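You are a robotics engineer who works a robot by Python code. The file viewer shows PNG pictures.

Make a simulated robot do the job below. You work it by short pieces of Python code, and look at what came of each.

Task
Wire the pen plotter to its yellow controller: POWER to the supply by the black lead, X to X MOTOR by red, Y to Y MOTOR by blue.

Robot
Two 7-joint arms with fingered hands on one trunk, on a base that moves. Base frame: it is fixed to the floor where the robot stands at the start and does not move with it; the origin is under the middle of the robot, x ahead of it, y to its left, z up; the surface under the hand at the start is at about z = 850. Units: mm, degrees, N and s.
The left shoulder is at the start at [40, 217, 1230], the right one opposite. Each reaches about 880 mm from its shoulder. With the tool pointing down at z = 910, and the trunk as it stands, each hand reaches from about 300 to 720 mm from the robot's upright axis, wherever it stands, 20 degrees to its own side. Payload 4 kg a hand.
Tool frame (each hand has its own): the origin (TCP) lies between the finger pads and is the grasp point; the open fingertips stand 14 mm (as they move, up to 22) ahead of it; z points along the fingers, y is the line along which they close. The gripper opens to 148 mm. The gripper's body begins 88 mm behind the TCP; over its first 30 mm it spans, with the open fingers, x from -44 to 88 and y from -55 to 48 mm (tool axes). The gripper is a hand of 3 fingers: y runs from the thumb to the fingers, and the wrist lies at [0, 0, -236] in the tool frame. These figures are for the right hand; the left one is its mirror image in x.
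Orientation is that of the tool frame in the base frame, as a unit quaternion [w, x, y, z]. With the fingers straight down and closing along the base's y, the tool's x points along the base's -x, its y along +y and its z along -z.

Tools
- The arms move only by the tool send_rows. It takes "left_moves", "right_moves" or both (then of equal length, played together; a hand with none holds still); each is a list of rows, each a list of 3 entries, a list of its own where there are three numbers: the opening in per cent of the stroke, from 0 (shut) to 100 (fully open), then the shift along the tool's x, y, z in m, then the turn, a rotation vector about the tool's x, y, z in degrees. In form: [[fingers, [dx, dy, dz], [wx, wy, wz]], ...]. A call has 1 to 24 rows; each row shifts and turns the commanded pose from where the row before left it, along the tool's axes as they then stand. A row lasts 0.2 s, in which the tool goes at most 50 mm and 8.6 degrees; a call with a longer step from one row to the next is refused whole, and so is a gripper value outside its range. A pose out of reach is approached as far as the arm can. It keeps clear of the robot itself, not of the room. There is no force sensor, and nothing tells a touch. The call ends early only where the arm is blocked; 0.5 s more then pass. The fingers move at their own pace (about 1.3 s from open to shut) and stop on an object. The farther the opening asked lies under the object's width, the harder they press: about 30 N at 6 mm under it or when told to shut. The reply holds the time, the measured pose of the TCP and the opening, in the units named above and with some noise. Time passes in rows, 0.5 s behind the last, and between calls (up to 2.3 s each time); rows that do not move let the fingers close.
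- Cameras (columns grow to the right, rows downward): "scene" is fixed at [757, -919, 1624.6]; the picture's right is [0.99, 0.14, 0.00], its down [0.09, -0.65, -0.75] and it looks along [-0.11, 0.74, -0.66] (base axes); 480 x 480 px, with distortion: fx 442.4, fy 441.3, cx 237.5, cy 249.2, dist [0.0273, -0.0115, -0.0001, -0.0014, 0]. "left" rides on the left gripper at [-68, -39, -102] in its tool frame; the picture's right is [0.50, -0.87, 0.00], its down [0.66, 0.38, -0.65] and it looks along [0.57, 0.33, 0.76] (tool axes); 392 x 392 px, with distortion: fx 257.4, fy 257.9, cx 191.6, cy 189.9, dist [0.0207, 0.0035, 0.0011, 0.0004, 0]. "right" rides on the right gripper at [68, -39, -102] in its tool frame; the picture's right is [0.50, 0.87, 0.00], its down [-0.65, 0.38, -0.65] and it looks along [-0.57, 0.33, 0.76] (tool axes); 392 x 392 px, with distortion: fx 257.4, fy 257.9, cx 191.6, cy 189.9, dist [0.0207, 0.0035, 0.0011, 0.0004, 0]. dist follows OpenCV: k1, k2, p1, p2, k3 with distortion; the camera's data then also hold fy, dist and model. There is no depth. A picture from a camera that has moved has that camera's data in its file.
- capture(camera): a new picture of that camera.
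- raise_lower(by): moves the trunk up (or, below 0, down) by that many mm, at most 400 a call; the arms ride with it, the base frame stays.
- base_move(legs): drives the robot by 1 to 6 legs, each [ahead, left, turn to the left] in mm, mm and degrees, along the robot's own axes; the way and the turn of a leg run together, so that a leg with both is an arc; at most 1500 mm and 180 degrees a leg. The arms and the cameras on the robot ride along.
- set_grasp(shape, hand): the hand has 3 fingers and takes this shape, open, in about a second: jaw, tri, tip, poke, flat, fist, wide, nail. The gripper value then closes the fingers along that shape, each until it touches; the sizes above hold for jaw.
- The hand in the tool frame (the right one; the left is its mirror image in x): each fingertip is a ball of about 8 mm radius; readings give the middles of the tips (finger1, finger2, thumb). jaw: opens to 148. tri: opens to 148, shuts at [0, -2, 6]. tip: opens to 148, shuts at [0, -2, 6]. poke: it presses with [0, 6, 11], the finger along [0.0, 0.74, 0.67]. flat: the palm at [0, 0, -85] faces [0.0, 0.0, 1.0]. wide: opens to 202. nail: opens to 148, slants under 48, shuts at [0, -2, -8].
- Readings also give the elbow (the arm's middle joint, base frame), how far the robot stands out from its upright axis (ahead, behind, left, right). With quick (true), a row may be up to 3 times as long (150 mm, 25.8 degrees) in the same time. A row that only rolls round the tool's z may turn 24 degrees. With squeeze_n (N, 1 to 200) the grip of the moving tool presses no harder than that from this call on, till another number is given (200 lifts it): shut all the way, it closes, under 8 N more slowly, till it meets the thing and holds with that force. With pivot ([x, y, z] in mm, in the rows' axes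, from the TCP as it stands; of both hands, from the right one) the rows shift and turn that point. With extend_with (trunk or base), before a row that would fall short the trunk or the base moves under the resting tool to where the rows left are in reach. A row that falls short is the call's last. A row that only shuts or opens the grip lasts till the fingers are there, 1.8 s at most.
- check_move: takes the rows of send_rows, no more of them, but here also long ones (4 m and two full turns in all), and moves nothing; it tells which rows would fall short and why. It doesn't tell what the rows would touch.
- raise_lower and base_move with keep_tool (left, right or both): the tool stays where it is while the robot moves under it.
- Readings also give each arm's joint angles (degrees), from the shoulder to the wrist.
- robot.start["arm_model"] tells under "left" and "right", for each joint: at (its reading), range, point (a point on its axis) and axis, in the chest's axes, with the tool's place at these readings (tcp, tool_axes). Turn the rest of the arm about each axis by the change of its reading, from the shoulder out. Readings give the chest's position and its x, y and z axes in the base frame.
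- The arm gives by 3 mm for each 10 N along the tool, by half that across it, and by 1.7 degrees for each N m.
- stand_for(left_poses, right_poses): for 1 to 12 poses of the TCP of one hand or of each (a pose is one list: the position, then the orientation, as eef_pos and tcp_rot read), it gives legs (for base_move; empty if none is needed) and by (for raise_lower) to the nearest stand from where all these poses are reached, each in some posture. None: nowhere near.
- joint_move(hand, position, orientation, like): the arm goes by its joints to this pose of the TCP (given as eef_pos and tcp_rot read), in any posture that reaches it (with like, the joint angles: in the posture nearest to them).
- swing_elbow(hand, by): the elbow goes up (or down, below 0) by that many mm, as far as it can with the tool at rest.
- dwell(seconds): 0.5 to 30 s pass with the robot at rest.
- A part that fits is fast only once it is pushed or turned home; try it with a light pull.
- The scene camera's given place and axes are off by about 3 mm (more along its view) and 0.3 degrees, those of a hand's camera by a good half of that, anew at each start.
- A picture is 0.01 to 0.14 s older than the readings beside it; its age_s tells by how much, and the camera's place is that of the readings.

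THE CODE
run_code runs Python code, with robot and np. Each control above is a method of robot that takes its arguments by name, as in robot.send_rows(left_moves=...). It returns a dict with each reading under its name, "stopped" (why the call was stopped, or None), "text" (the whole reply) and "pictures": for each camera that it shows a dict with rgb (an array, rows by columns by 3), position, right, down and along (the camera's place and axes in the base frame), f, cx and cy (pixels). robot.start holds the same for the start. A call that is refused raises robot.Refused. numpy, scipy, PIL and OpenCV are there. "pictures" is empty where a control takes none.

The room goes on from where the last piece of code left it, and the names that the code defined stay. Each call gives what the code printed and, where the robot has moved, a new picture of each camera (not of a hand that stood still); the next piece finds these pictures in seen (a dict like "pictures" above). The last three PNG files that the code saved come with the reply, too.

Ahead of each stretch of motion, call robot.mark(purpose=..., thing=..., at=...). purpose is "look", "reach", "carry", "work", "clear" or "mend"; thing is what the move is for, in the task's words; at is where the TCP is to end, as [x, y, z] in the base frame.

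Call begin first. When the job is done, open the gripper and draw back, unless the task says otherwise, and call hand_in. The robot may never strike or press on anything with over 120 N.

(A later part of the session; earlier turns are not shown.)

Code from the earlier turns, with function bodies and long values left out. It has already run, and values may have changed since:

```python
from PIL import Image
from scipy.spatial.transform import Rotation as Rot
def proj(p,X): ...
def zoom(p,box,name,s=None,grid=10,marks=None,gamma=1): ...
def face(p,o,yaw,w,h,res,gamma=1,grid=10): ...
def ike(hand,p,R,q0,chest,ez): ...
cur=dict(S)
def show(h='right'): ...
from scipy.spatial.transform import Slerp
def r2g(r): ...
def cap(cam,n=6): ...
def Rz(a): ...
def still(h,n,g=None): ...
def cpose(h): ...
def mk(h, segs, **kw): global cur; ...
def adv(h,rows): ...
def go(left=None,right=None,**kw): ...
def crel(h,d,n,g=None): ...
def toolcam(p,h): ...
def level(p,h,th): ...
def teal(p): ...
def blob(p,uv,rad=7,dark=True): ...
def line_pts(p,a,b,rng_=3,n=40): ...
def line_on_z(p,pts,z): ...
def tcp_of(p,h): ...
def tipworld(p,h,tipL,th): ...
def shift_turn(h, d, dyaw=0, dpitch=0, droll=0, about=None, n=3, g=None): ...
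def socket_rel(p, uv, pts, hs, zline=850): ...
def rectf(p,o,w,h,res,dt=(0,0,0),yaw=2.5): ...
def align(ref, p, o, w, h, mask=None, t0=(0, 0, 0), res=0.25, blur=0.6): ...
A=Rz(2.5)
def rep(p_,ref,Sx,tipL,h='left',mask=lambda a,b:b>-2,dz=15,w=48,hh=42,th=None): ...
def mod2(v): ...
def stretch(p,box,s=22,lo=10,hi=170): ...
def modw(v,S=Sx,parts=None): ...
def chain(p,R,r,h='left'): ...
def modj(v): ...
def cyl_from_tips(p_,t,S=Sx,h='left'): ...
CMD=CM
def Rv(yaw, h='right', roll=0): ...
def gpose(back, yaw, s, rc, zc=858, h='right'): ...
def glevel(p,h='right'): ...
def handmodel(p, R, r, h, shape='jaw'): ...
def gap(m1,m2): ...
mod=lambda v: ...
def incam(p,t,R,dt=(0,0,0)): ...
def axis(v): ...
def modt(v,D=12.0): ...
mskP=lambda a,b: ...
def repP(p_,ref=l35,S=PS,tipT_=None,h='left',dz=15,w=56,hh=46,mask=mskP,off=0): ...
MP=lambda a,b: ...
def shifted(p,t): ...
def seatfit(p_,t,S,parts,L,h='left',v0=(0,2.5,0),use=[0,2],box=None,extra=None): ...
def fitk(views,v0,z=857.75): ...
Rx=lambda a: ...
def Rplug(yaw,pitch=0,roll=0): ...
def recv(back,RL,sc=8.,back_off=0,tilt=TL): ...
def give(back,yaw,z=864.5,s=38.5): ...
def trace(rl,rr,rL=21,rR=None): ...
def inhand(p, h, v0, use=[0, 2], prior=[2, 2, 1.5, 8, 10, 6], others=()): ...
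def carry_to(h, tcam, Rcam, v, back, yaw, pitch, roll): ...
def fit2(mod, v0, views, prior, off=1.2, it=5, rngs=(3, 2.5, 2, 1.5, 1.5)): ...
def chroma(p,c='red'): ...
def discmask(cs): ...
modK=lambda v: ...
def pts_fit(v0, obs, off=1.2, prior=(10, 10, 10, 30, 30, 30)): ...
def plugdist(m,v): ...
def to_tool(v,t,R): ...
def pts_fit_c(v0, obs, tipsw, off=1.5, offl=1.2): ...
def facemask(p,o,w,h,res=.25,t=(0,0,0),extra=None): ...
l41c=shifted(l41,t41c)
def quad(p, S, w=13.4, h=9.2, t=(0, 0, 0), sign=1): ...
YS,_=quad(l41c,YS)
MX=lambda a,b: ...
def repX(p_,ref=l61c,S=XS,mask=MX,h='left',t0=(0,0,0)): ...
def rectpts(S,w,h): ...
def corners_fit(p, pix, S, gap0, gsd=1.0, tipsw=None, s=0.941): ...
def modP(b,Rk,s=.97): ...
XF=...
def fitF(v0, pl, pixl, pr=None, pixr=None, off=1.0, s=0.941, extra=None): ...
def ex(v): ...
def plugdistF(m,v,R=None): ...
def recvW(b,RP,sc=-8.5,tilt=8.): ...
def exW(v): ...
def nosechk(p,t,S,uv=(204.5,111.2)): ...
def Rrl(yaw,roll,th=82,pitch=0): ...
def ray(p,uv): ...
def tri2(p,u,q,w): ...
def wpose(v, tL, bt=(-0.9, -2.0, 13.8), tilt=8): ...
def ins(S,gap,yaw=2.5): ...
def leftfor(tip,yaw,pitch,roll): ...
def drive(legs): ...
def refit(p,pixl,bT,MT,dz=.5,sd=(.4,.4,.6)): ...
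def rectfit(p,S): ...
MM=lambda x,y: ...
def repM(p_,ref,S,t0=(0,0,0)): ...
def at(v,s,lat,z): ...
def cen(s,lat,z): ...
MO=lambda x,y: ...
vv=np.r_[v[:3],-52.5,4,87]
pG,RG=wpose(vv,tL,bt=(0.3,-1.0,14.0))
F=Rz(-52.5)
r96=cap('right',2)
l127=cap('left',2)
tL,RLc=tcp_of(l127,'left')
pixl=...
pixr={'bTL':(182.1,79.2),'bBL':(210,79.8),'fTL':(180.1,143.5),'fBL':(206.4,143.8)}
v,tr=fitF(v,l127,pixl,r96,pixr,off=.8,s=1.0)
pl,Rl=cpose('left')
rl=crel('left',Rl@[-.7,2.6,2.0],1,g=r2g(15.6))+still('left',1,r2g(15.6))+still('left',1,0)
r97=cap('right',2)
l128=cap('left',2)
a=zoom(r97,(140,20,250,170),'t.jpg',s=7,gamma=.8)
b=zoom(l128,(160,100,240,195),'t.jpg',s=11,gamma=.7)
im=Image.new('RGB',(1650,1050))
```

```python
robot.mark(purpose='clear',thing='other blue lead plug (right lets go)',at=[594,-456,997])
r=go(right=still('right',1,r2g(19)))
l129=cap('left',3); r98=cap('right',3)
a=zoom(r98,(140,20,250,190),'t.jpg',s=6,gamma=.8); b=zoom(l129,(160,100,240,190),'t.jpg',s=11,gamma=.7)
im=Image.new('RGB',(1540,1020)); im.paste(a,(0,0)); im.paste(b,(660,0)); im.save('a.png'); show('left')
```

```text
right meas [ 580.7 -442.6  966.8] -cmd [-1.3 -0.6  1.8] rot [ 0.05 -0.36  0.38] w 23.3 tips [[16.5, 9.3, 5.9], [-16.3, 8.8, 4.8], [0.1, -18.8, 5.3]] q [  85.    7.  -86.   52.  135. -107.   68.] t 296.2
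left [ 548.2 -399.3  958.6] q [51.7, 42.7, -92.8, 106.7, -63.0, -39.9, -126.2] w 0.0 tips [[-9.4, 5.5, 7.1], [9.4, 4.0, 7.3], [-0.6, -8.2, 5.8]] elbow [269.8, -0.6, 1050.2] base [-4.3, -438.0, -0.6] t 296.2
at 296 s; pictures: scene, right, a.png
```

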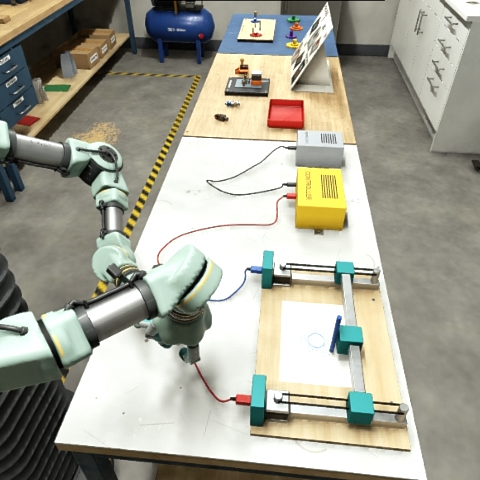

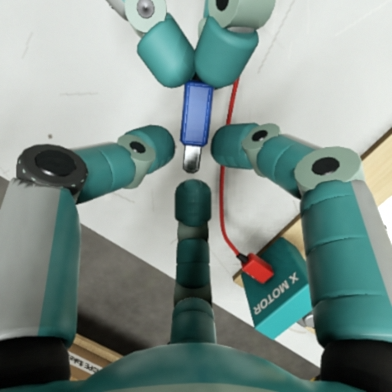

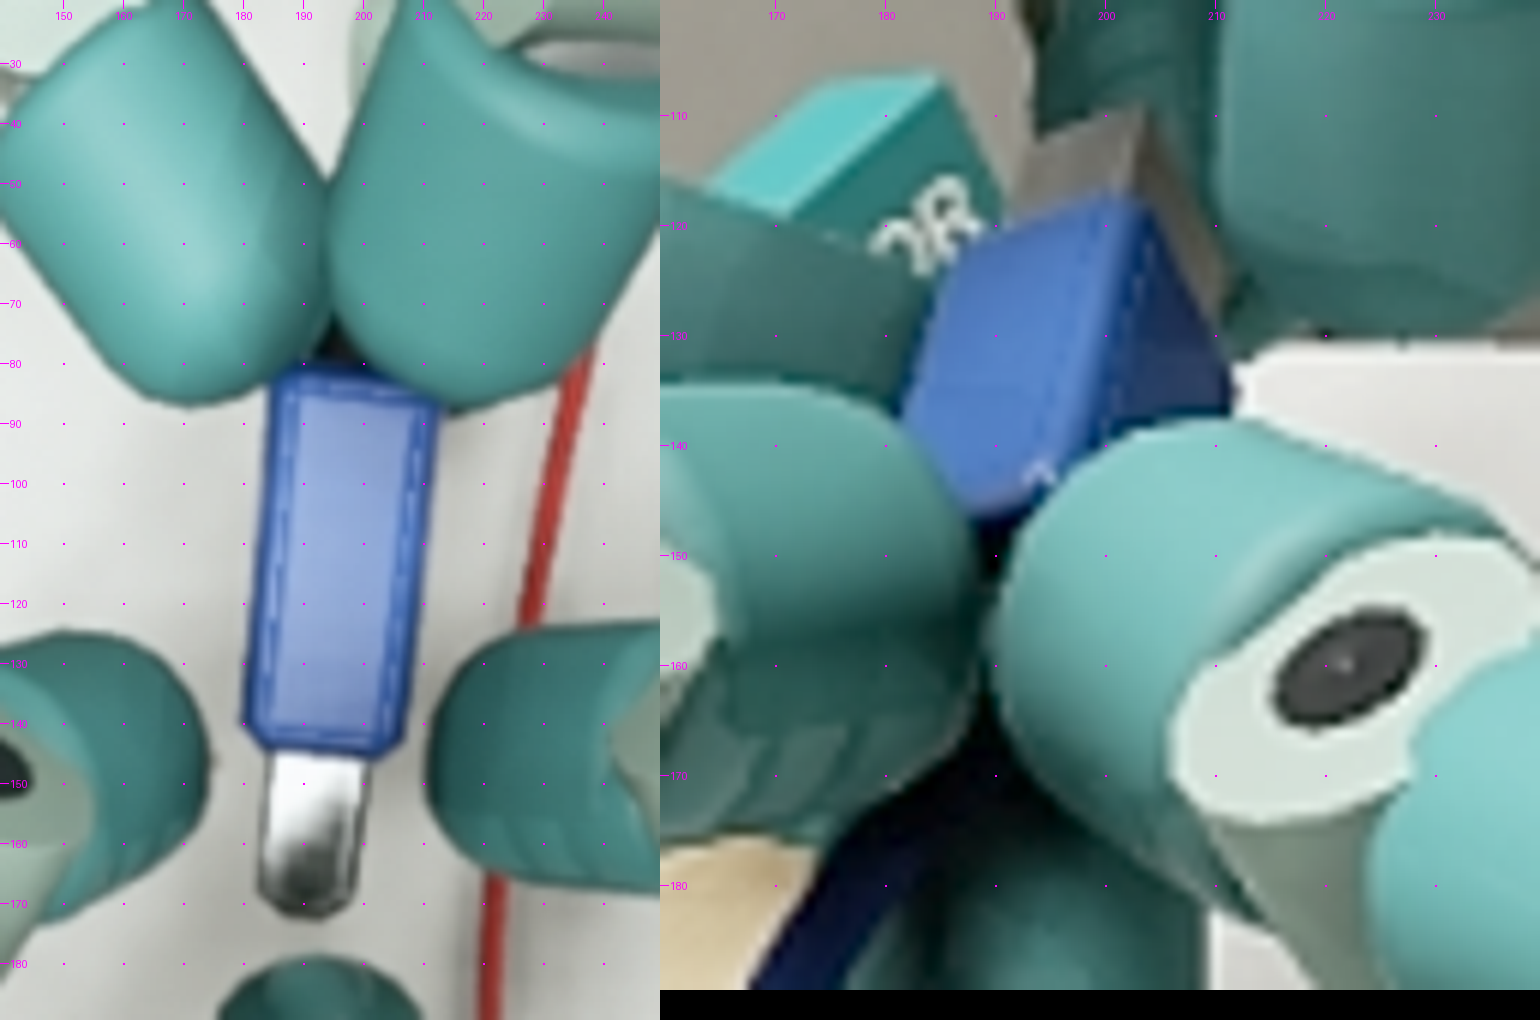

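```python
tL,RLc=tcp_of(l129,'left'); tR,RR=tcp_of(r98,'right')
pixl={'fTL':(202.2,116.6),'fBL':(185.9,121.8),'fTR':(212.2,134.5),'bTL':(194.3,143.3),'nTL':(203.6,109),'nBL':(192.7,112.7)}
pixr={'bTL':(184.7,79.8),'bBL':(213.6,82.5),'fTL':(179.8,144.2),'fBL':(206.4,146.5),'nTL':(182.4,171.5),'nBL':(198,173)}
v,tr=fitF(v,l129,pixl,r98,pixr,off=.8,s=1.0)
print('left tips',(tL+np.array(cur['left_fingertips'])@RLc.T-v[:3])@Rplug(*v[3:]))
bT,MT=to_tool(v,tL,RLc); tipT=bT+38.5*MT[:,0]
for by in (-280,-230,-180,-130):
    for g in (30,-20):
        q,e,el=ike('left',*ins(YS,g),[36,44,-61,90,-16,-54,-70],np.array([2,by,1228.]),1050); print(by,g,q.round(),round(e,1))
p,R=cpose('right'); f=Rz(-52)[:,0]; Rp=Rv(-70); S2=Slerp([0,1],Rot.from_matrix([R,Rp]))
rr=mk('right',[[(p+f*7+[0,0,10],R,r2g(22)),(p+f*18+[0,0,32],R,r2g(24)),([565,-520,1010],S2(.5).as_matrix(),r2g(30)),([490,-630,1020],Rp,r2g(40))]],n=15)
w=[leftfor([605,-385,962],-36,2,58)+(0,),leftfor([635,-290,955],-18,0,28)+(0,),leftfor([655,-175,945],-2,-1,2)+(0,)]
rl=still('left',3)+mk('left',[w],n=17); rr=rr+still('right',5,r2g(40))
print(max(np.linalg.norm(x[2]) for x in rl),max(np.linalg.norm(x[1]) for x in rl),max(np.linalg.norm(x[1]) for x in rr))
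print(robot.check_move(left_moves=rl,right_moves=rr)['text'])
trace(rl,rr)
```

```text
plug [ 555.37 -406.7   961.88  -55.65    4.45   89.77   -0.06    0.43   -1.8 ] sd [0.75 0.5  0.52 0.49 0.74 1.49] res [-0.  -1.3 -0.9  0.5  0.7  2.   0.7 -0.4 -0.9 -1.1 -0.1 -0.6  1.3  1.3
 -0.8  1.6  0.7 -0.3 -1.1 -0.1  0.2 -1.9 -0.2 -1.9 -0.1  0.5 -2.3]
left tips [[ -6.01   6.86  -5.99]
 [ -5.55 -11.85  -3.67]
 [ -4.59  -1.28   8.09]]
back [-2.27 -1.24 11.88] tip [-2.34 -8.68 48.84] yaw,pitch,roll with the hand at Rg(0,76) [ 0.1  -2.61 92.72]
-280 30 [ 45.  49. -71.  78. -30. -36. -55.] 0.0
-280 -20 [ 50.  42. -72.  64. -36. -28. -52.] 0.0
-230 30 [ 48.  46. -77.  82. -23. -46. -56.] 0.0
-230 -20 [ 52.  40. -77.  68. -27. -37. -55.] 0.0
-180 30 [ 51.  42. -83.  85. -17. -55. -54.] 0.0
-180 -20 [ 54.  36. -82.  71. -20. -45. -55.] 0.0
-130 30 [ 55.  37. -89.  86. -12. -63. -52.] 0.0
-130 -20 [ 56.  32. -86.  72. -15. -52. -54.] 0.0
6.368005668533333 0.02339498622963608 0.019401418857452047
every row is in reach
left fingertips at the last pose, as now bent (base frame): [[611.0, -167.0, 941.0], [611.0, -185.0, 942.0], [613.0, -176.0, 955.0]]
right fingertips at the last pose, as now bent (base frame): [[501.0, -614.0, 1015.0], [495.0, -646.0, 1016.0], [470.0, -625.0, 1015.0]]
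[ 547. -397.  957.] [ 585. -446.  972.] [(('th0', 'th0'), np.float64(27.6))] low 880.0 951.0
[ 547. -397.  957.] [ 591. -452.  989.] [(('f10', 'f10'), np.float64(40.0))] low 880.0 968.0
[ 547. -397.  957.] [ 593. -460.  999.] [(('f10', 'f10'), np.float64(49.2))] low 880.0 977.0
[ 548. -395.  957.] [ 588. -473. 1003.] [(('f10', 'f10'), np.float64(58.0))] low 882.0 982.0
[ 550. -391.  958.] [ 581. -489. 1006.] [(('th0', 'f10'), np.float64(68.0))] low 886.0 985.0
[ 553. -385.  958.] [ 572. -506. 1008.] [(('th0', 'f10'), np.float64(80.3))] low 891.0 988.0
[ 556. -377.  959.] [ 564. -522. 1010.] [(('th0', 'f10'), np.float64(96.9))] low 898.0 991.0
[ 559. -369.  959.] [ 556. -536. 1012.] [(('th0', 'f11'), np.float64(114.1))] low 904.0 993.0
[ 562. -360.  959.] [ 548. -551. 1014.] [(('th1', 'f10'), np.float64(131.3))] low 905.0 995.0
[ 566. -349.  959.] [ 538. -565. 1016.] [(('th2', 'f11'), np.float64(150.9))] low 906.0 998.0
[ 570. -337.  958.] [ 529. -580. 1017.] [(('th2', 'f11'), np.float64(172.9))] low 907.0 1000.0
[ 574. -322.  958.] [ 518. -594. 1018.] [(('th2', 'f10'), np.float64(199.5))] low 909.0 1002.0
[ 579. -306.  957.] [ 507. -609. 1019.] [(('th2', 'cam'), np.float64(228.4))] low 910.0 1003.0
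[ 583. -289.  956.] [ 496. -623. 1020.] [(('pal', 'cam'), np.float64(255.1))] low 912.0 1005.0
[ 588. -271.  955.] [ 490. -630. 1020.] [(('pal', 'cam'), np.float64(274.3))] low 914.0 1005.0
[ 591. -253.  953.] [ 490. -630. 1020.] [(('pal', 'cam'), np.float64(290.9))] low 916.0 1005.0
[ 595. -232.  952.] [ 490. -630. 1020.] [(('wri', 'cam'), np.float64(305.8))] low 918.0 1005.0
[ 599. -210.  950.] [ 490. -630. 1020.] [(('wri', 'cam'), np.float64(316.4))] low 920.0 1005.0
[ 603. -187.  948.] [ 490. -630. 1020.] [(('wri', 'cam'), np.float64(328.2))] low 922.0 1005.0
[ 605. -175.  947.] [ 490. -630. 1020.] [(('wri', 'cam'), np.float64(334.5))] low 922.0 1005.0
at 296 s; pictures: scene
```

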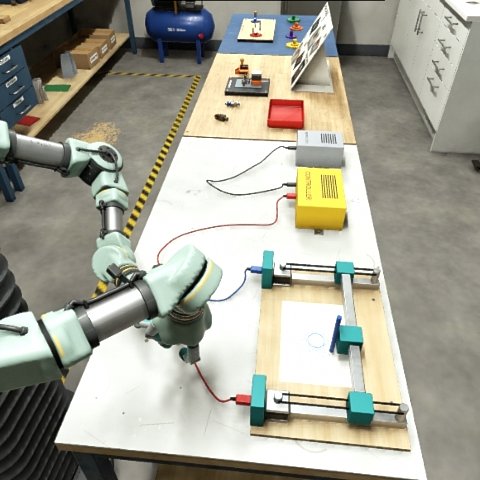

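```python
pe,Re=adv('left',rl); print(pe,pe+Re@tipT, adv('right',rr)[0])
robot.mark(purpose='carry',thing='blue lead plug to Y',at=[float(x) for x in pe])
r=go(left=rl,right=rr)
ps=cap('scene'); zoom(ps,(0,120,330,400),'s.png',s=3,grid=20)
```

```text
[ 604.58 -175.48  947.04] [ 655. -175.  945.] [ 490. -630. 1020.]
left meas [ 606.2 -176.8  950.6] -cmd [ 1.62 -1.32  3.56] rot [ 0.16 -0.    0.19] w 0.0 tips [[-9.0, 4.5, 7.0], [8.6, 4.8, 7.0], [-0.6, -8.2, 5.8]] q [ 29.  49. -53. 114.  -5. -61. -84.] t 301.4
right meas [ 490.  -628.  1021.4] -cmd [-0.   2.   1.4] rot [-0.1  -0.24  0.02] w 63.8 tips [[34.1, 19.9, 5.9], [-35.1, 20.1, 5.5], [1.0, -39.9, 5.7]] q [  99.   39.  -98.  104.  129. -104.  106.] t 301.4
at 301 s; pictures: scene, right, left, s.png
```

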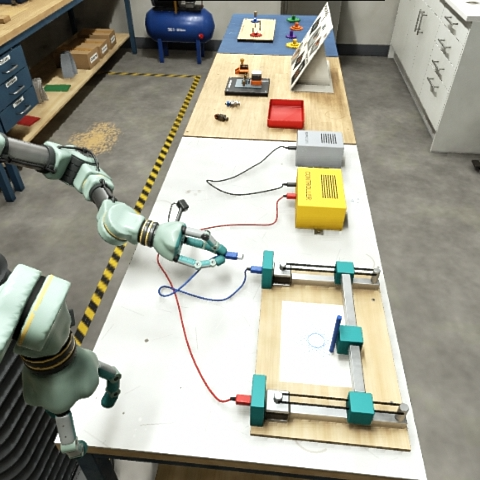

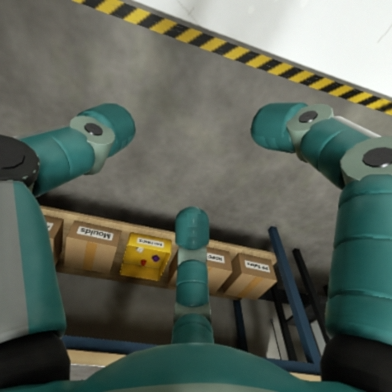

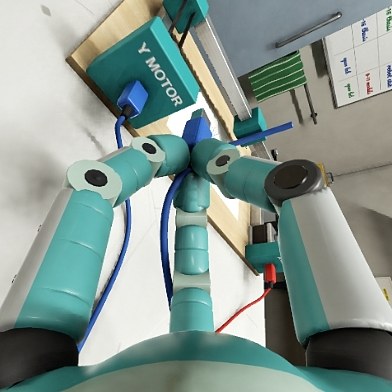

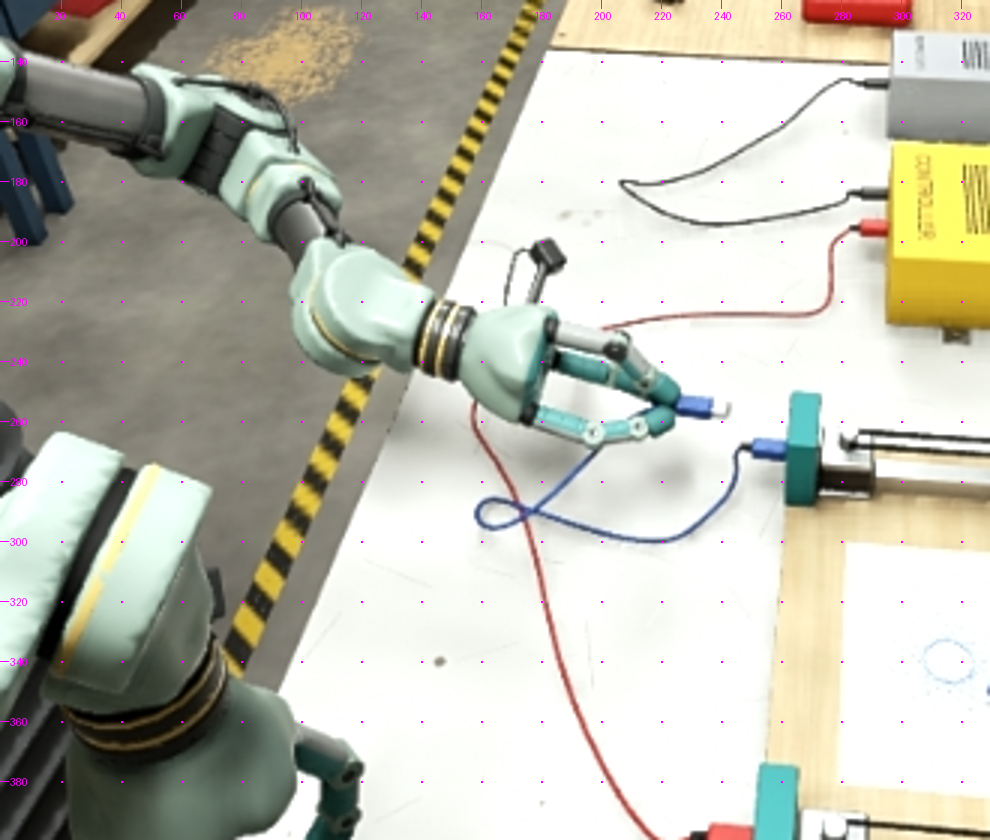

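```python
robot.mark(purpose='carry',thing='blue lead plug to Y',at=[608.,84.,950.])
r=drive([[0,260,0]])
l80=cap('left'); ps=cap('scene')
zoom(ps,(100,120,380,340),'s.png',s=4,grid=20)
tL,RLc=tcp_of(l80,'left'); print(tL, tL+RLc@tipT, Rot.from_matrix(RLc@MT@Rx(-90)).as_euler('ZYX',degrees=True)*[1,-1,1])
zoom(l80,(170,95,235,160),'z.png',s=14,grid=5,gamma=.7,marks=[(202.2,116.6),(185.9,121.8),(212.2,134.5),(194.3,143.3),(203.6,109),(192.7,112.7)])
```

```text
left meas [610.9  84.7 947.9] -cmd [-0.44 -0.86  0.86] [ 0.04 -0.    0.19] [[-9.0, 4.5, 7.0], [8.6, 4.8, 7.0], [-0.6, -8.2, 5.8]] 0.0
right meas [ 491.7 -367.9 1022.6] -cmd [-4.26  0.86  2.6 ] [-0.5  -0.12  0.03] [[34.1, 19.9, 5.9], [-35.1, 20.1, 5.5], [1.0, -39.9, 5.7]] 63.8
[   2.  -175.9   -0.7] None 303.1 []
[609.94  84.92 948.98] [660.35  85.56 946.99] [-1.82 -0.95  2.16]
at 304 s; pictures: scene, right, left, s.png, z.png
```

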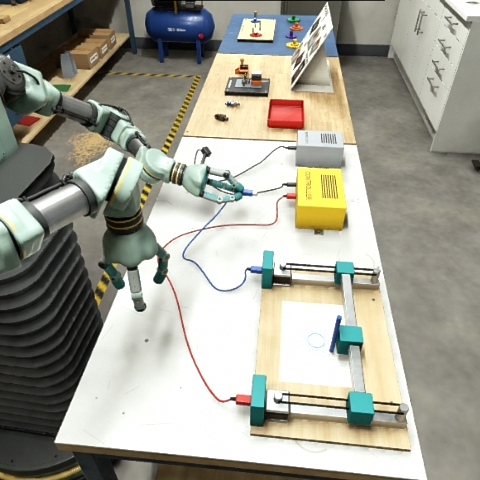

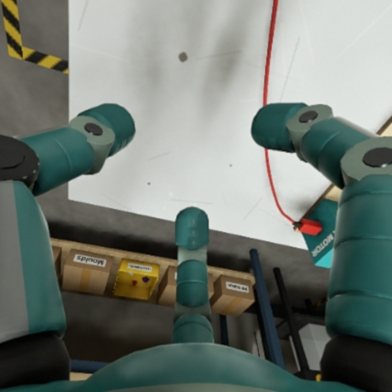

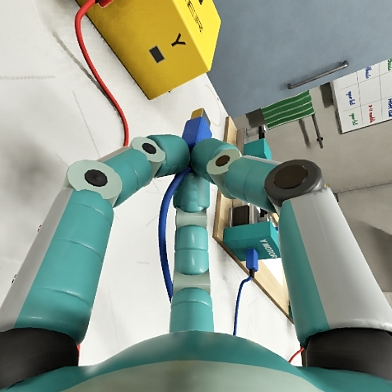

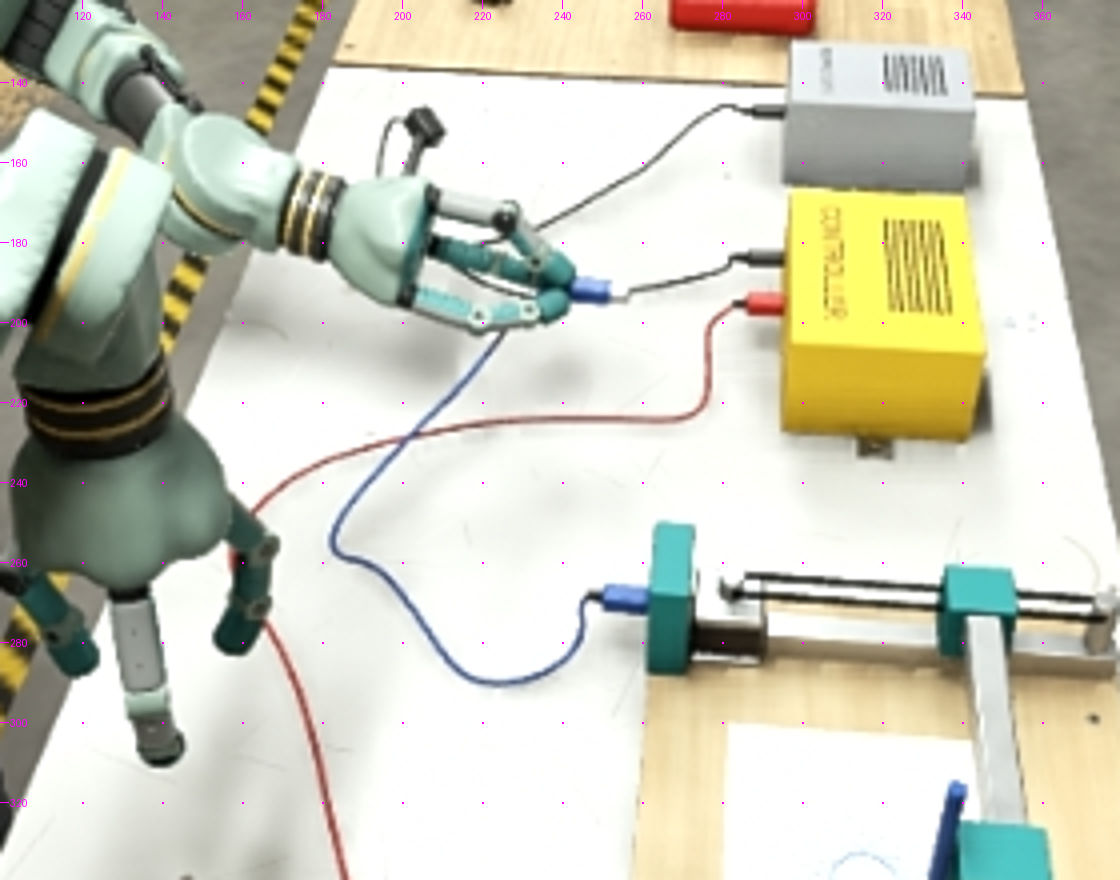

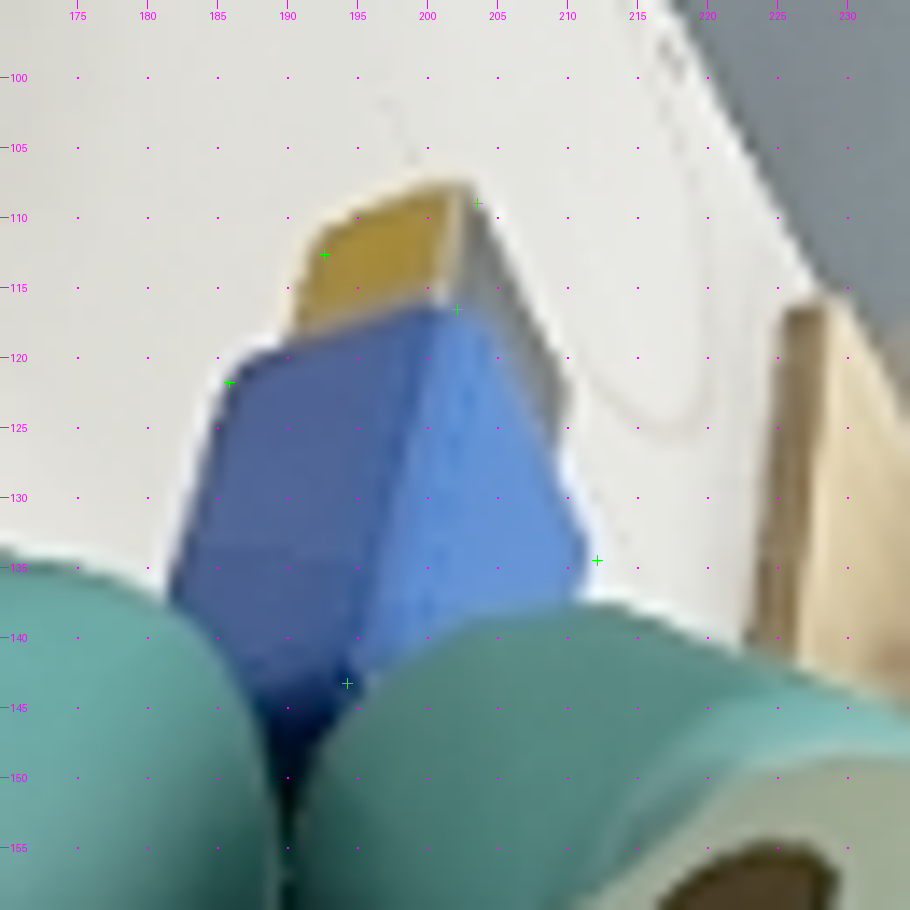

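```python
pix=dict(fTL=(201.4,115.8),fBL=(185.5,120.8),fTR=(211.8,133.7),bTL=(194.0,143),nTL=(202.7,107.4),nBL=(192.0,110.9),nTR=(210.4,122.5))
out=refit(l80,pix,bT,MT); print(out)
print(bT,MT,tipT)
Sq,vq=quad(l80,YS,12.9,9.0)
face(l80,YS+[0,0,8],2.5,100,70,.1,.8,grid=5).save('f.png')
```

```text
plug [622.29  86.8  947.4   -0.62  -0.64   2.09   0.     0.     0.  ] sd [0.47 0.29 0.3  0.52 0.51 1.27] res [ 0.3 -1.6 -1.1  0.5  0.7  1.4  0.6 -0.3 -0.5 -0.8  0.1  0.1  0.4  0.5
  0.   0.   0.   0.3  0.7 -0. ]
back [-2.31 -1.1  12.33] tip [-3.16 -8.75 49.24] yaw,pitch,roll with the hand at Rg(0,76) [ 1.29 -2.29 92.68]
(array([-2.31, -1.1 , 12.33]), array([[-0.02,  0.05,  1.  ],
       [-0.2 , -0.98,  0.04],
       [ 0.98, -0.2 ,  0.03]]))
[-2.27 -1.24 11.88] [[-0.    0.05  1.  ]
 [-0.2  -0.98  0.05]
 [ 0.98 -0.2   0.01]] [-2.34 -8.84 49.62]
socket [-0.21  0.53 13.1   9.08  0.29] [0.11 0.1  0.22 0.2  1.28] (48, 0.10612744543267491)
at 304 s; pictures: f.png
```

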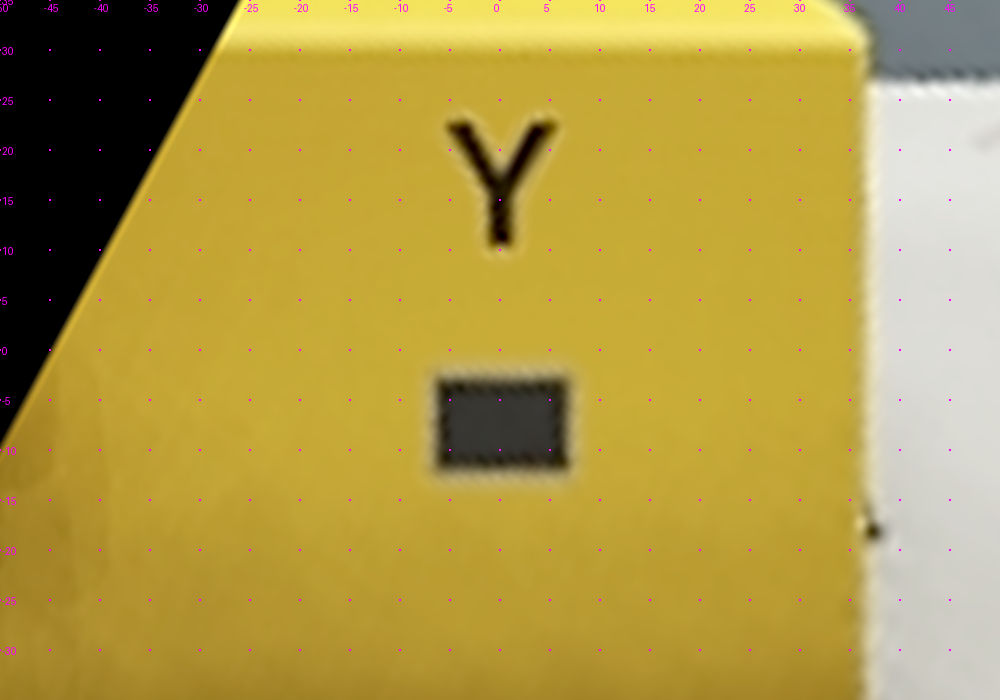

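```python
bT,MT=out; tipT=bT+38.5*MT[:,0]
print(ins(YS,14)); print(ins(YS,-9))
zoom(l80,(60,0,200,160),'z.png',s=6,grid=10,gamma=.8)
zoom(ps,(240,175,310,240),'s.png',s=14,grid=5)
```

```text
(array([709.76, 103.35, 890.73]), array([[ 0.02, -0.2 ,  0.98],
       [-1.  , -0.05,  0.01],
       [ 0.05, -0.98, -0.2 ]]))
(array([732.74, 104.35, 890.73]), array([[ 0.02, -0.2 ,  0.98],
       [-1.  , -0.05,  0.01],
       [ 0.05, -0.98, -0.2 ]]))
at 304 s; pictures: z.png, s.png
```

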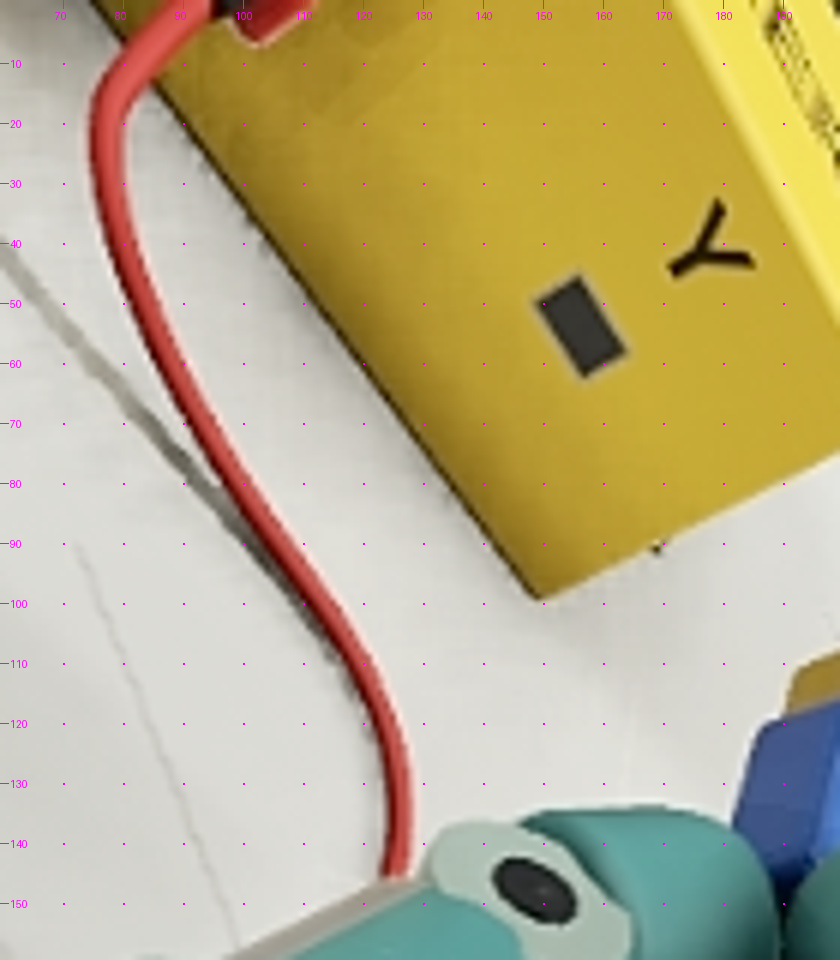

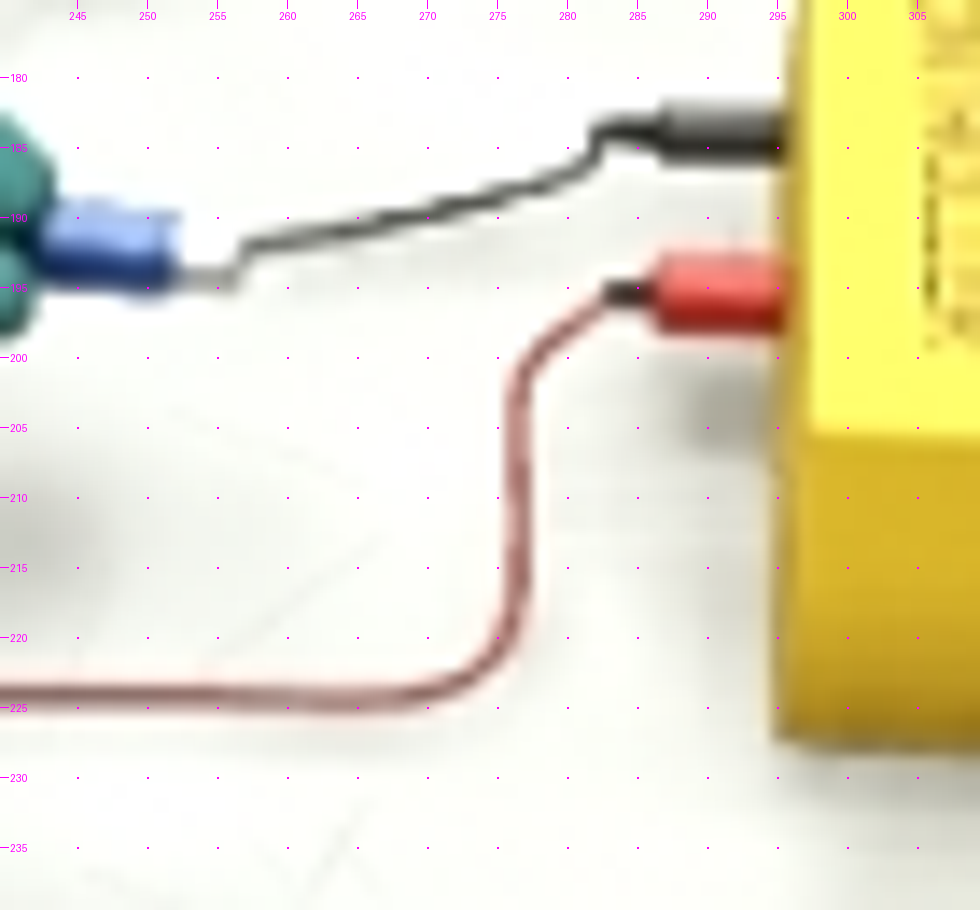

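```python
Lp=np.array([(93,0),(82,9),(77,20),(78,35),(83,52),(91,69),(100,84),(112,101),(121,116),(126,132),(125,145)],float)
Sp=np.array([(282.5,196.3),(279,199),(276.8,202),(276.3,207),(276.5,213),(276.5,218),(274.5,222),(270,224),(262,224.6),(250,224.2),(240,224)],float)
def dens(P,n=20): return np.vstack([np.linspace(a,b,n) for a,b in zip(P,P[1:])])
Sd=dens(Sp)
pts=[]
for u in Lp:
    rr_=ray(l80,*u) if ray.__code__.co_argcount==3 else ray(l80,u)
    d=np.array(rr_[1] if isinstance(rr_,tuple) else rr_); d=d.ravel()[:3]/np.linalg.norm(d.ravel()[:3]); o=np.array(l80['position'])
    X=o+np.arange(120,330,.5)[:,None]*d; X=X[X[:,2]>850]
    uv=proj(ps,X); D=np.linalg.norm(uv[:,None]-Sd[None],axis=2).min(1); k=D.argmin(); print(u,X[k].round(1),D[k].round(2)); pts.append(X[k])
pts=dens(np.array(pts),8)
for g in (60,30,14,0,-9):
    p_,R_=ins(YS,g); c,rad,nm=handmodel(p_,R_,12,'left'); D=np.linalg.norm(c[:,None]-pts[None],axis=2).min(1)-rad-1.8; k=D.argmin(); print(g,nm[k],D[k].round(1),(c[:,2]-rad).min().round(1))
```

```text
[93.  0.] [735.  166.9 887.5] 1.47
[82.  9.] [729.3 166.8 878.9] 0.11
[77. 20.] [723.1 163.6 873.7] 0.08
[78. 35.] [718.6 156.5 869.5] 0.06
[83. 52.] [717.9 146.4 863.9] 0.08
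[91. 69.] [719.2 134.  858.6] 0.08
[100.  84.] [720.4 121.  855.2] 0.11
[112. 101.] [722.5 103.8 852. ] 0.1
[121. 116.] [719.9  89.  851. ] 0.03
[126. 132.] [711.2  76.4 850.3] 0.07
[125. 145.] [698.1  70.9 850.1] 0.25
60 f20 38.6 864.2
30 f20 25.4 864.2
14 f10 18.6 864.2
0 f10 13.0 864.2
-9 f11 9.9 864.2
at 304 s; pictures: none, as the robot has not moved
```

```python
off=CMD['left'][0]-tL; Roff=CMD['left'][1]@RLc.T; print(off,np.degrees(Rot.from_matrix(Roff).as_rotvec()))
YS2=Sq.copy()
p1,R1=ins(YS2,45); p2,R2=ins(YS2,14)
rows=mk('left',[[(p1+off+[0,0,10],Roff@R1,None),(p2+off,Roff@R2,None)]])
print(len(rows),[np.round(np.linalg.norm(r_[1])*1000) for r_ in rows], set(r_[0] for r_ in rows))
print(robot.check_move(left_moves=rows)['text'][:400])
```

```text
[ 1.4   0.64 -1.94] [-0.16  0.06 -0.28]
4 [np.float64(21.0), np.float64(40.0), np.float64(38.0), np.float64(20.0)] {0.0}
every row is in reach
left fingertips at the last pose, as now bent (base frame): [[716.0, 110.0, 885.0], [716.0, 93.0, 885.0], [718.0, 102.0, 898.0]]
at 304 s; pictures: scene
```

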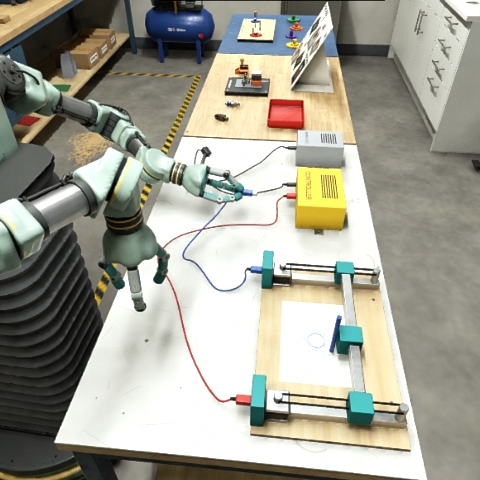

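```python
rows=mk('left',[[(p1+off+[0,0,10],Roff@R1,None),(p2+off,Roff@R2,None)]],n=7)
print(len(rows),[np.round(np.linalg.norm(r_[1])*1000) for r_ in rows])
robot.mark(purpose='carry',thing='blue lead plug to Y',at=[float(x) for x in p2])
r=go(left=rows)
l81=cap('left'); ps=cap('scene')
tL,RLc=tcp_of(l81,'left'); print(tL, A.T@(YS2-tL-RLc@tipT), Rot.from_matrix(RLc@MT@Rx(-90)).as_euler('ZYX',degrees=True)*[1,-1,1])
zoom(l81,(165,75,235,150),'z.png',s=12,grid=5,gamma=.8,marks=list(pix.values()))
face(l81,YS2+[0,0,8],2.5,70,56,.07,.8,grid=5).save('f.png')
```

```text
7 [np.float64(10.0), np.float64(20.0), np.float64(20.0), np.float64(19.0), np.float64(19.0), np.float64(20.0), np.float64(10.0)]
left meas [711.3 102.6 894. ] -cmd [ 0.12 -1.18  4.68] rot [0.18 0.19 0.08] w 0.0 tips [[-9.0, 4.5, 7.0], [8.6, 4.8, 7.0], [-0.6, -8.2, 5.8]] q [ 36.  38. -54.  84. -18. -42. -81.] t 306.2
[710.89 103.47 893.43] [12.87 -0.08 -2.01] [ 2.27 -0.19  0.13]
at 306 s; pictures: scene, left, z.png, f.png
```

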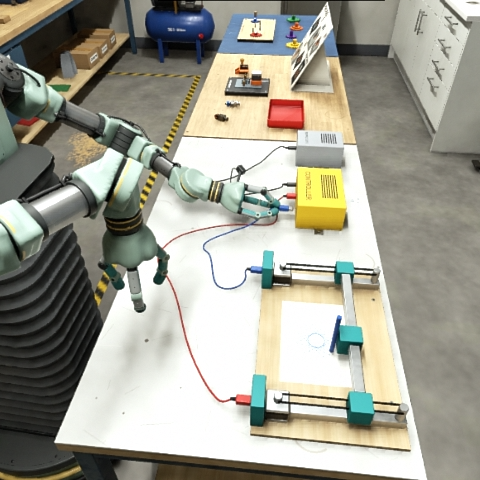

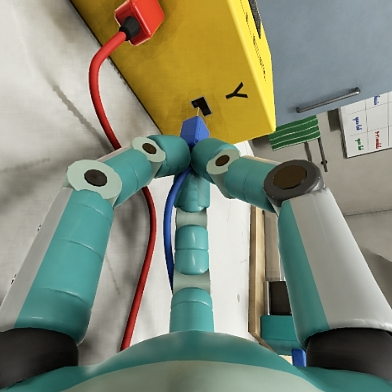

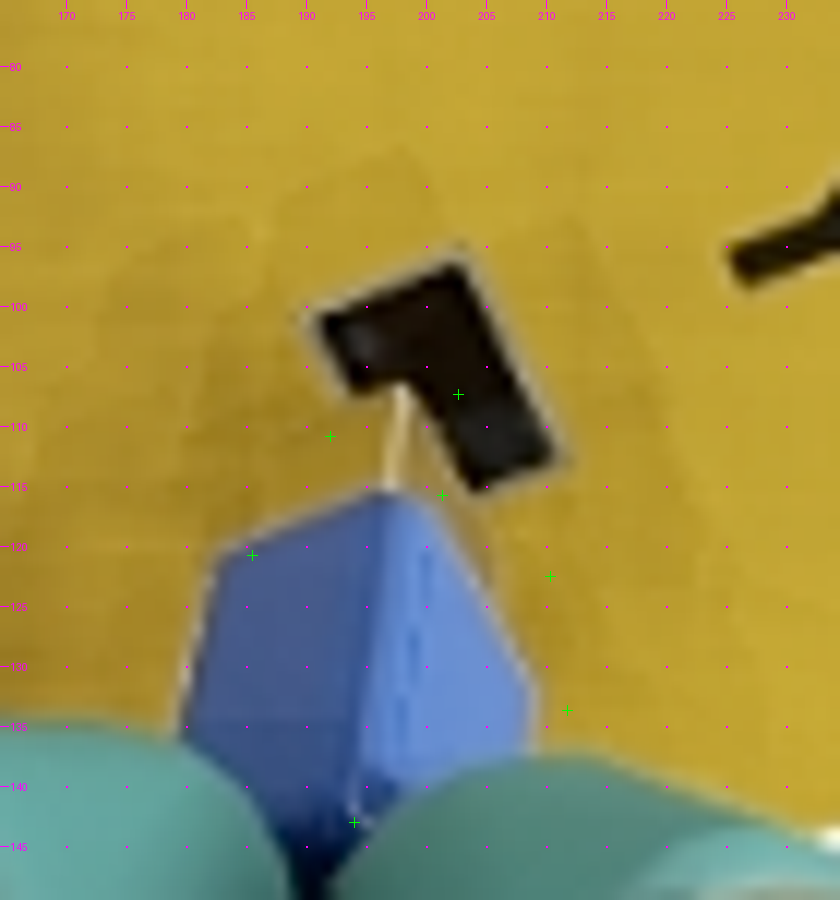

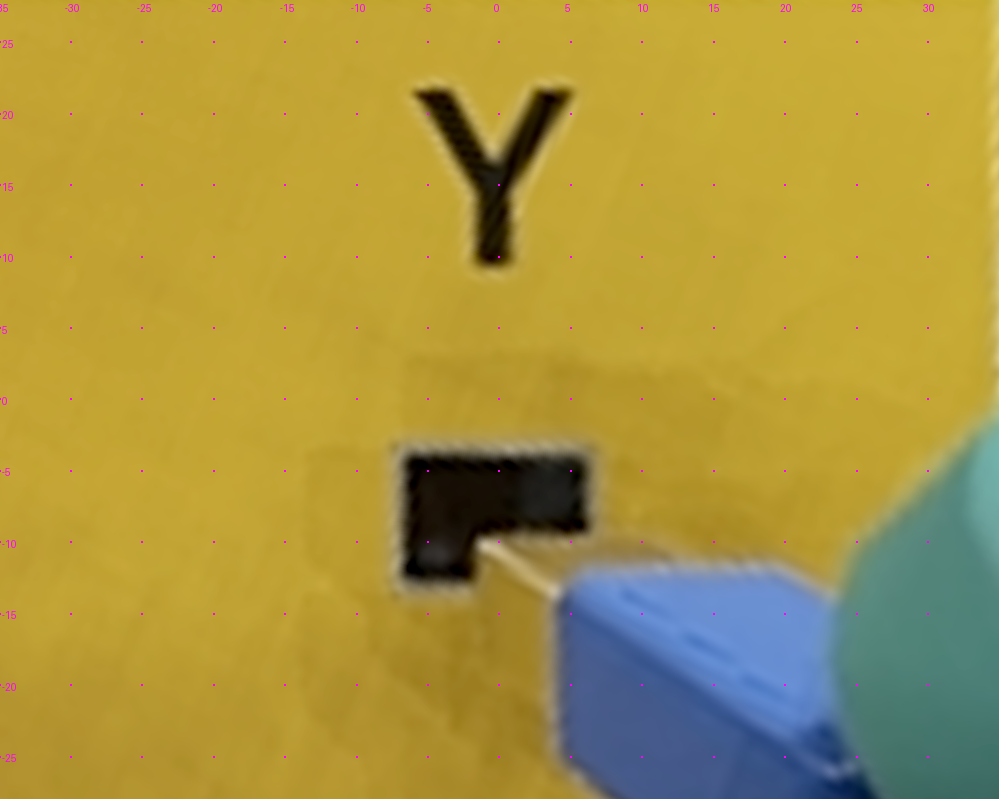

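```python
l81b=cap('left',12)
zoom(l81b,(175,95,220,148),'z.png',s=19,grid=5,gamma=.9)
q=dict(l81b); a=l81b['rgb'].astype(float); b=np.clip((a[...,2]-0)*2.4,0,255); q['rgb']=np.repeat(b[...,None],3,2).astype(np.uint8)
zoom(q,(175,95,220,148),'z2.png',s=19,grid=5)
ps=cap('scene',12); zoom(ps,(255,188,305,228),'s.png',s=20,grid=5)
print(XF)
```

```text
{'bTL': [0.4, 7.3, 5.6], 'fTL': [26.5, 7.3, 5.6], 'bBL': [0.4, 7.3, -5.6], 'fBL': [26.5, 7.3, -5.6], 'bTR': [0.4, -7.3, 5.6], 'fTR': [26.5, -7.3, 5.6], 'bBR': [0.4, -7.3, -5.6], 'fBR': [26.5, -7.3, -5.6], 'rel': [-10, 0, 0], 'nTL': [38.5, 6, 3.6], 'nBL': [38.5, 6, -3.6], 'nTR': [38.5, -6, 3.6], 'nBR': [38.5, -6, -3.6]}
at 306 s; pictures: z.png, z2.png, s.png
```

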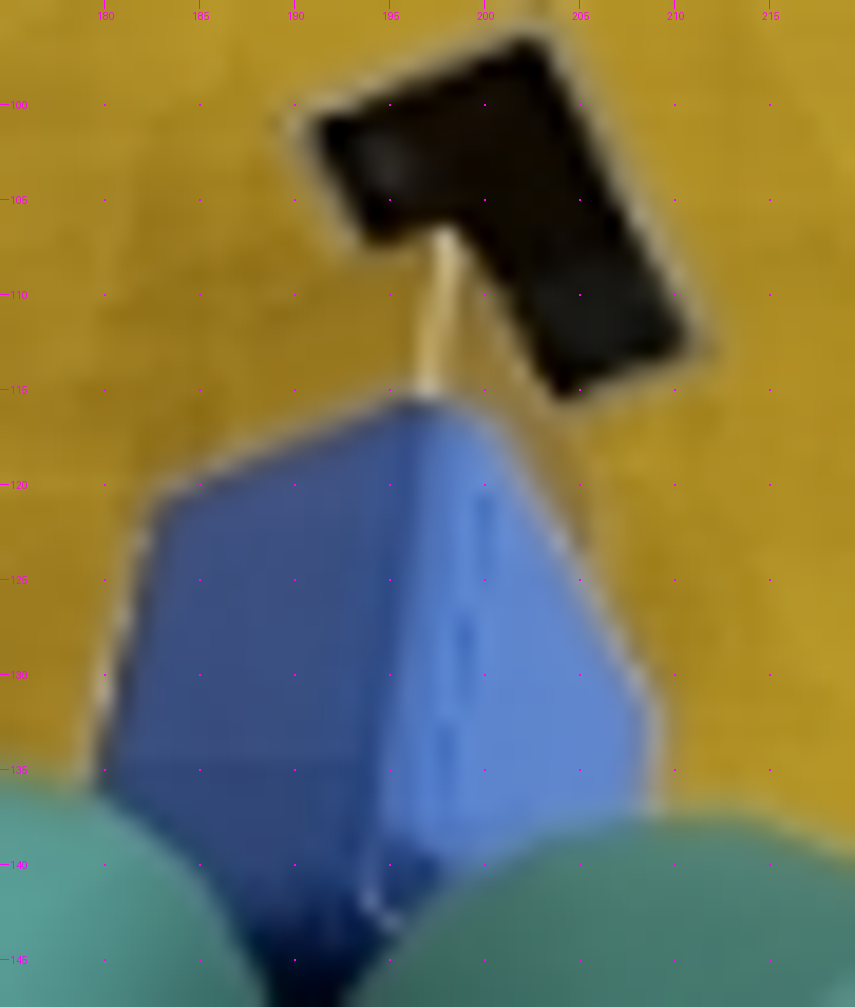

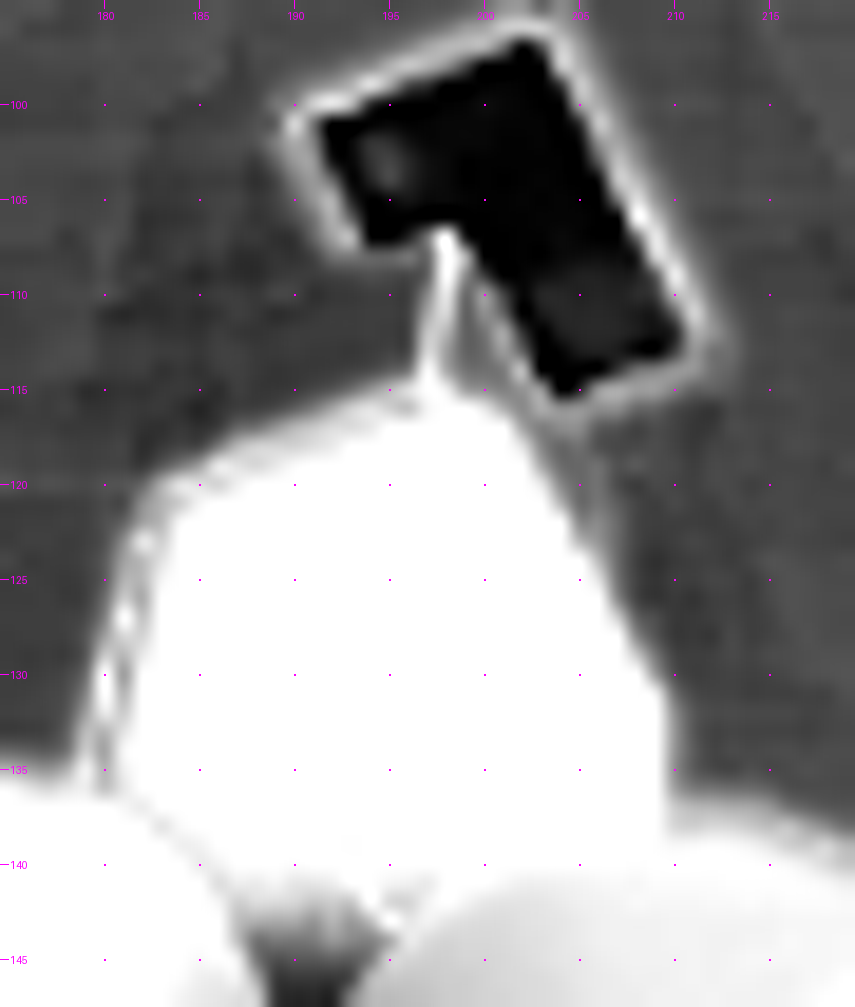

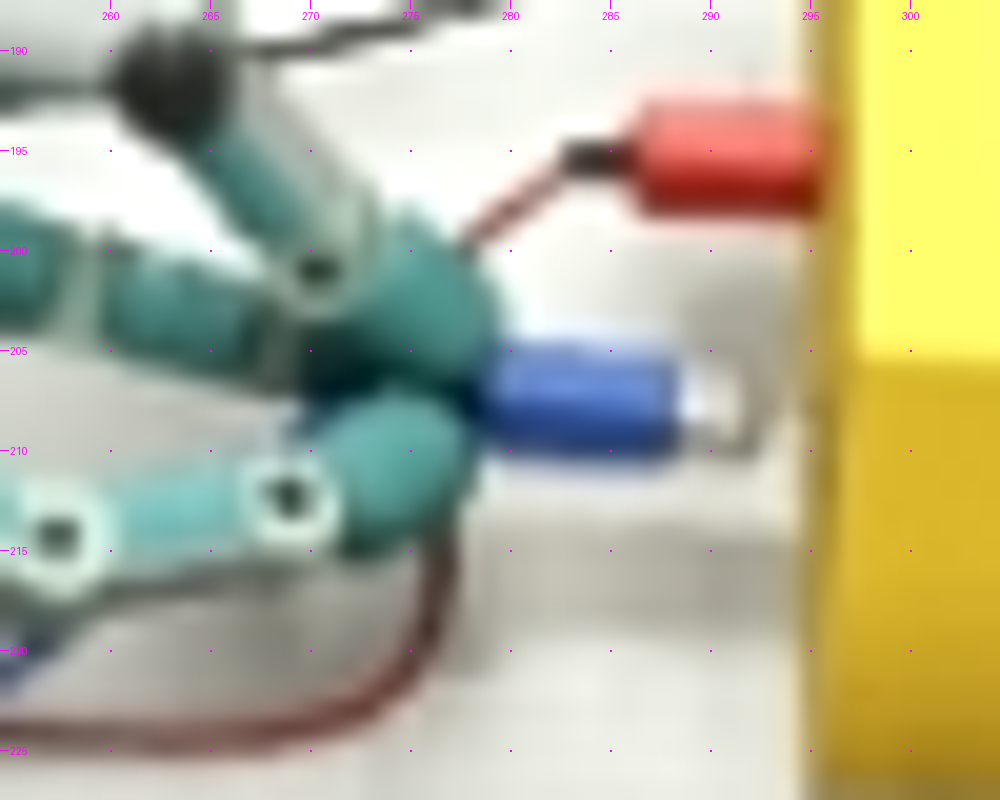

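```python
pix=dict(fTL=(198.5,114.8),fBL=(182.5,120.6),fTR=(209.4,132.4),bTL=(194.0,142.3),nTL=(198.5,106.0),nTR=(206.3,120.9))
out=refit(l81b,pix,bT,MT)
b_,M_=out; tip_=b_+38.5*M_[:,0]
MY=lambda u,v:(u>-28)&(u<30)&(v<25)&((v>-13.5-8+8)|(u<-4))
for ref,nm in((l80,'l80'),(l41c,'l41c')):
    face(ref,YS+[0,0,14]+10*A[:,1],2.5,90,64,.15,.8,grid=10).save(nm+'.png')
face(l81b,YS+[0,0,14]+10*A[:,1],2.5,90,64,.15,.8,grid=10).save('f.png')
tL,RLc=tcp_of(l81b,'left'); print(A.T@(YS-tL-RLc@tip_), Rot.from_matrix(RLc@M_@Rx(-90)).as_euler('ZYX',degrees=True)*[1,-1,1])
```

```text
plug [723.65 105.99 891.59   4.37  -2.86   0.33   0.     0.     0.  ] sd [0.48 0.28 0.29 0.56 0.55 1.35] res [ 0.1 -1.6 -1.1  0.   0.   1.1  0.  -0.  -0.1 -0.4  0.8  0.6  0.   0.
  0.   0.5 -0.1  0. ]
back [-2.38 -0.92 12.88] tip [-4.68 -6.89 50.04] yaw,pitch,roll with the hand at Rg(0,76) [ 3.51 -4.86 92.97]
[12.43 -1.32 -0.46] [ 4.37 -2.86  0.33]
at 306 s; pictures: l80.png, l41c.png, f.png
```

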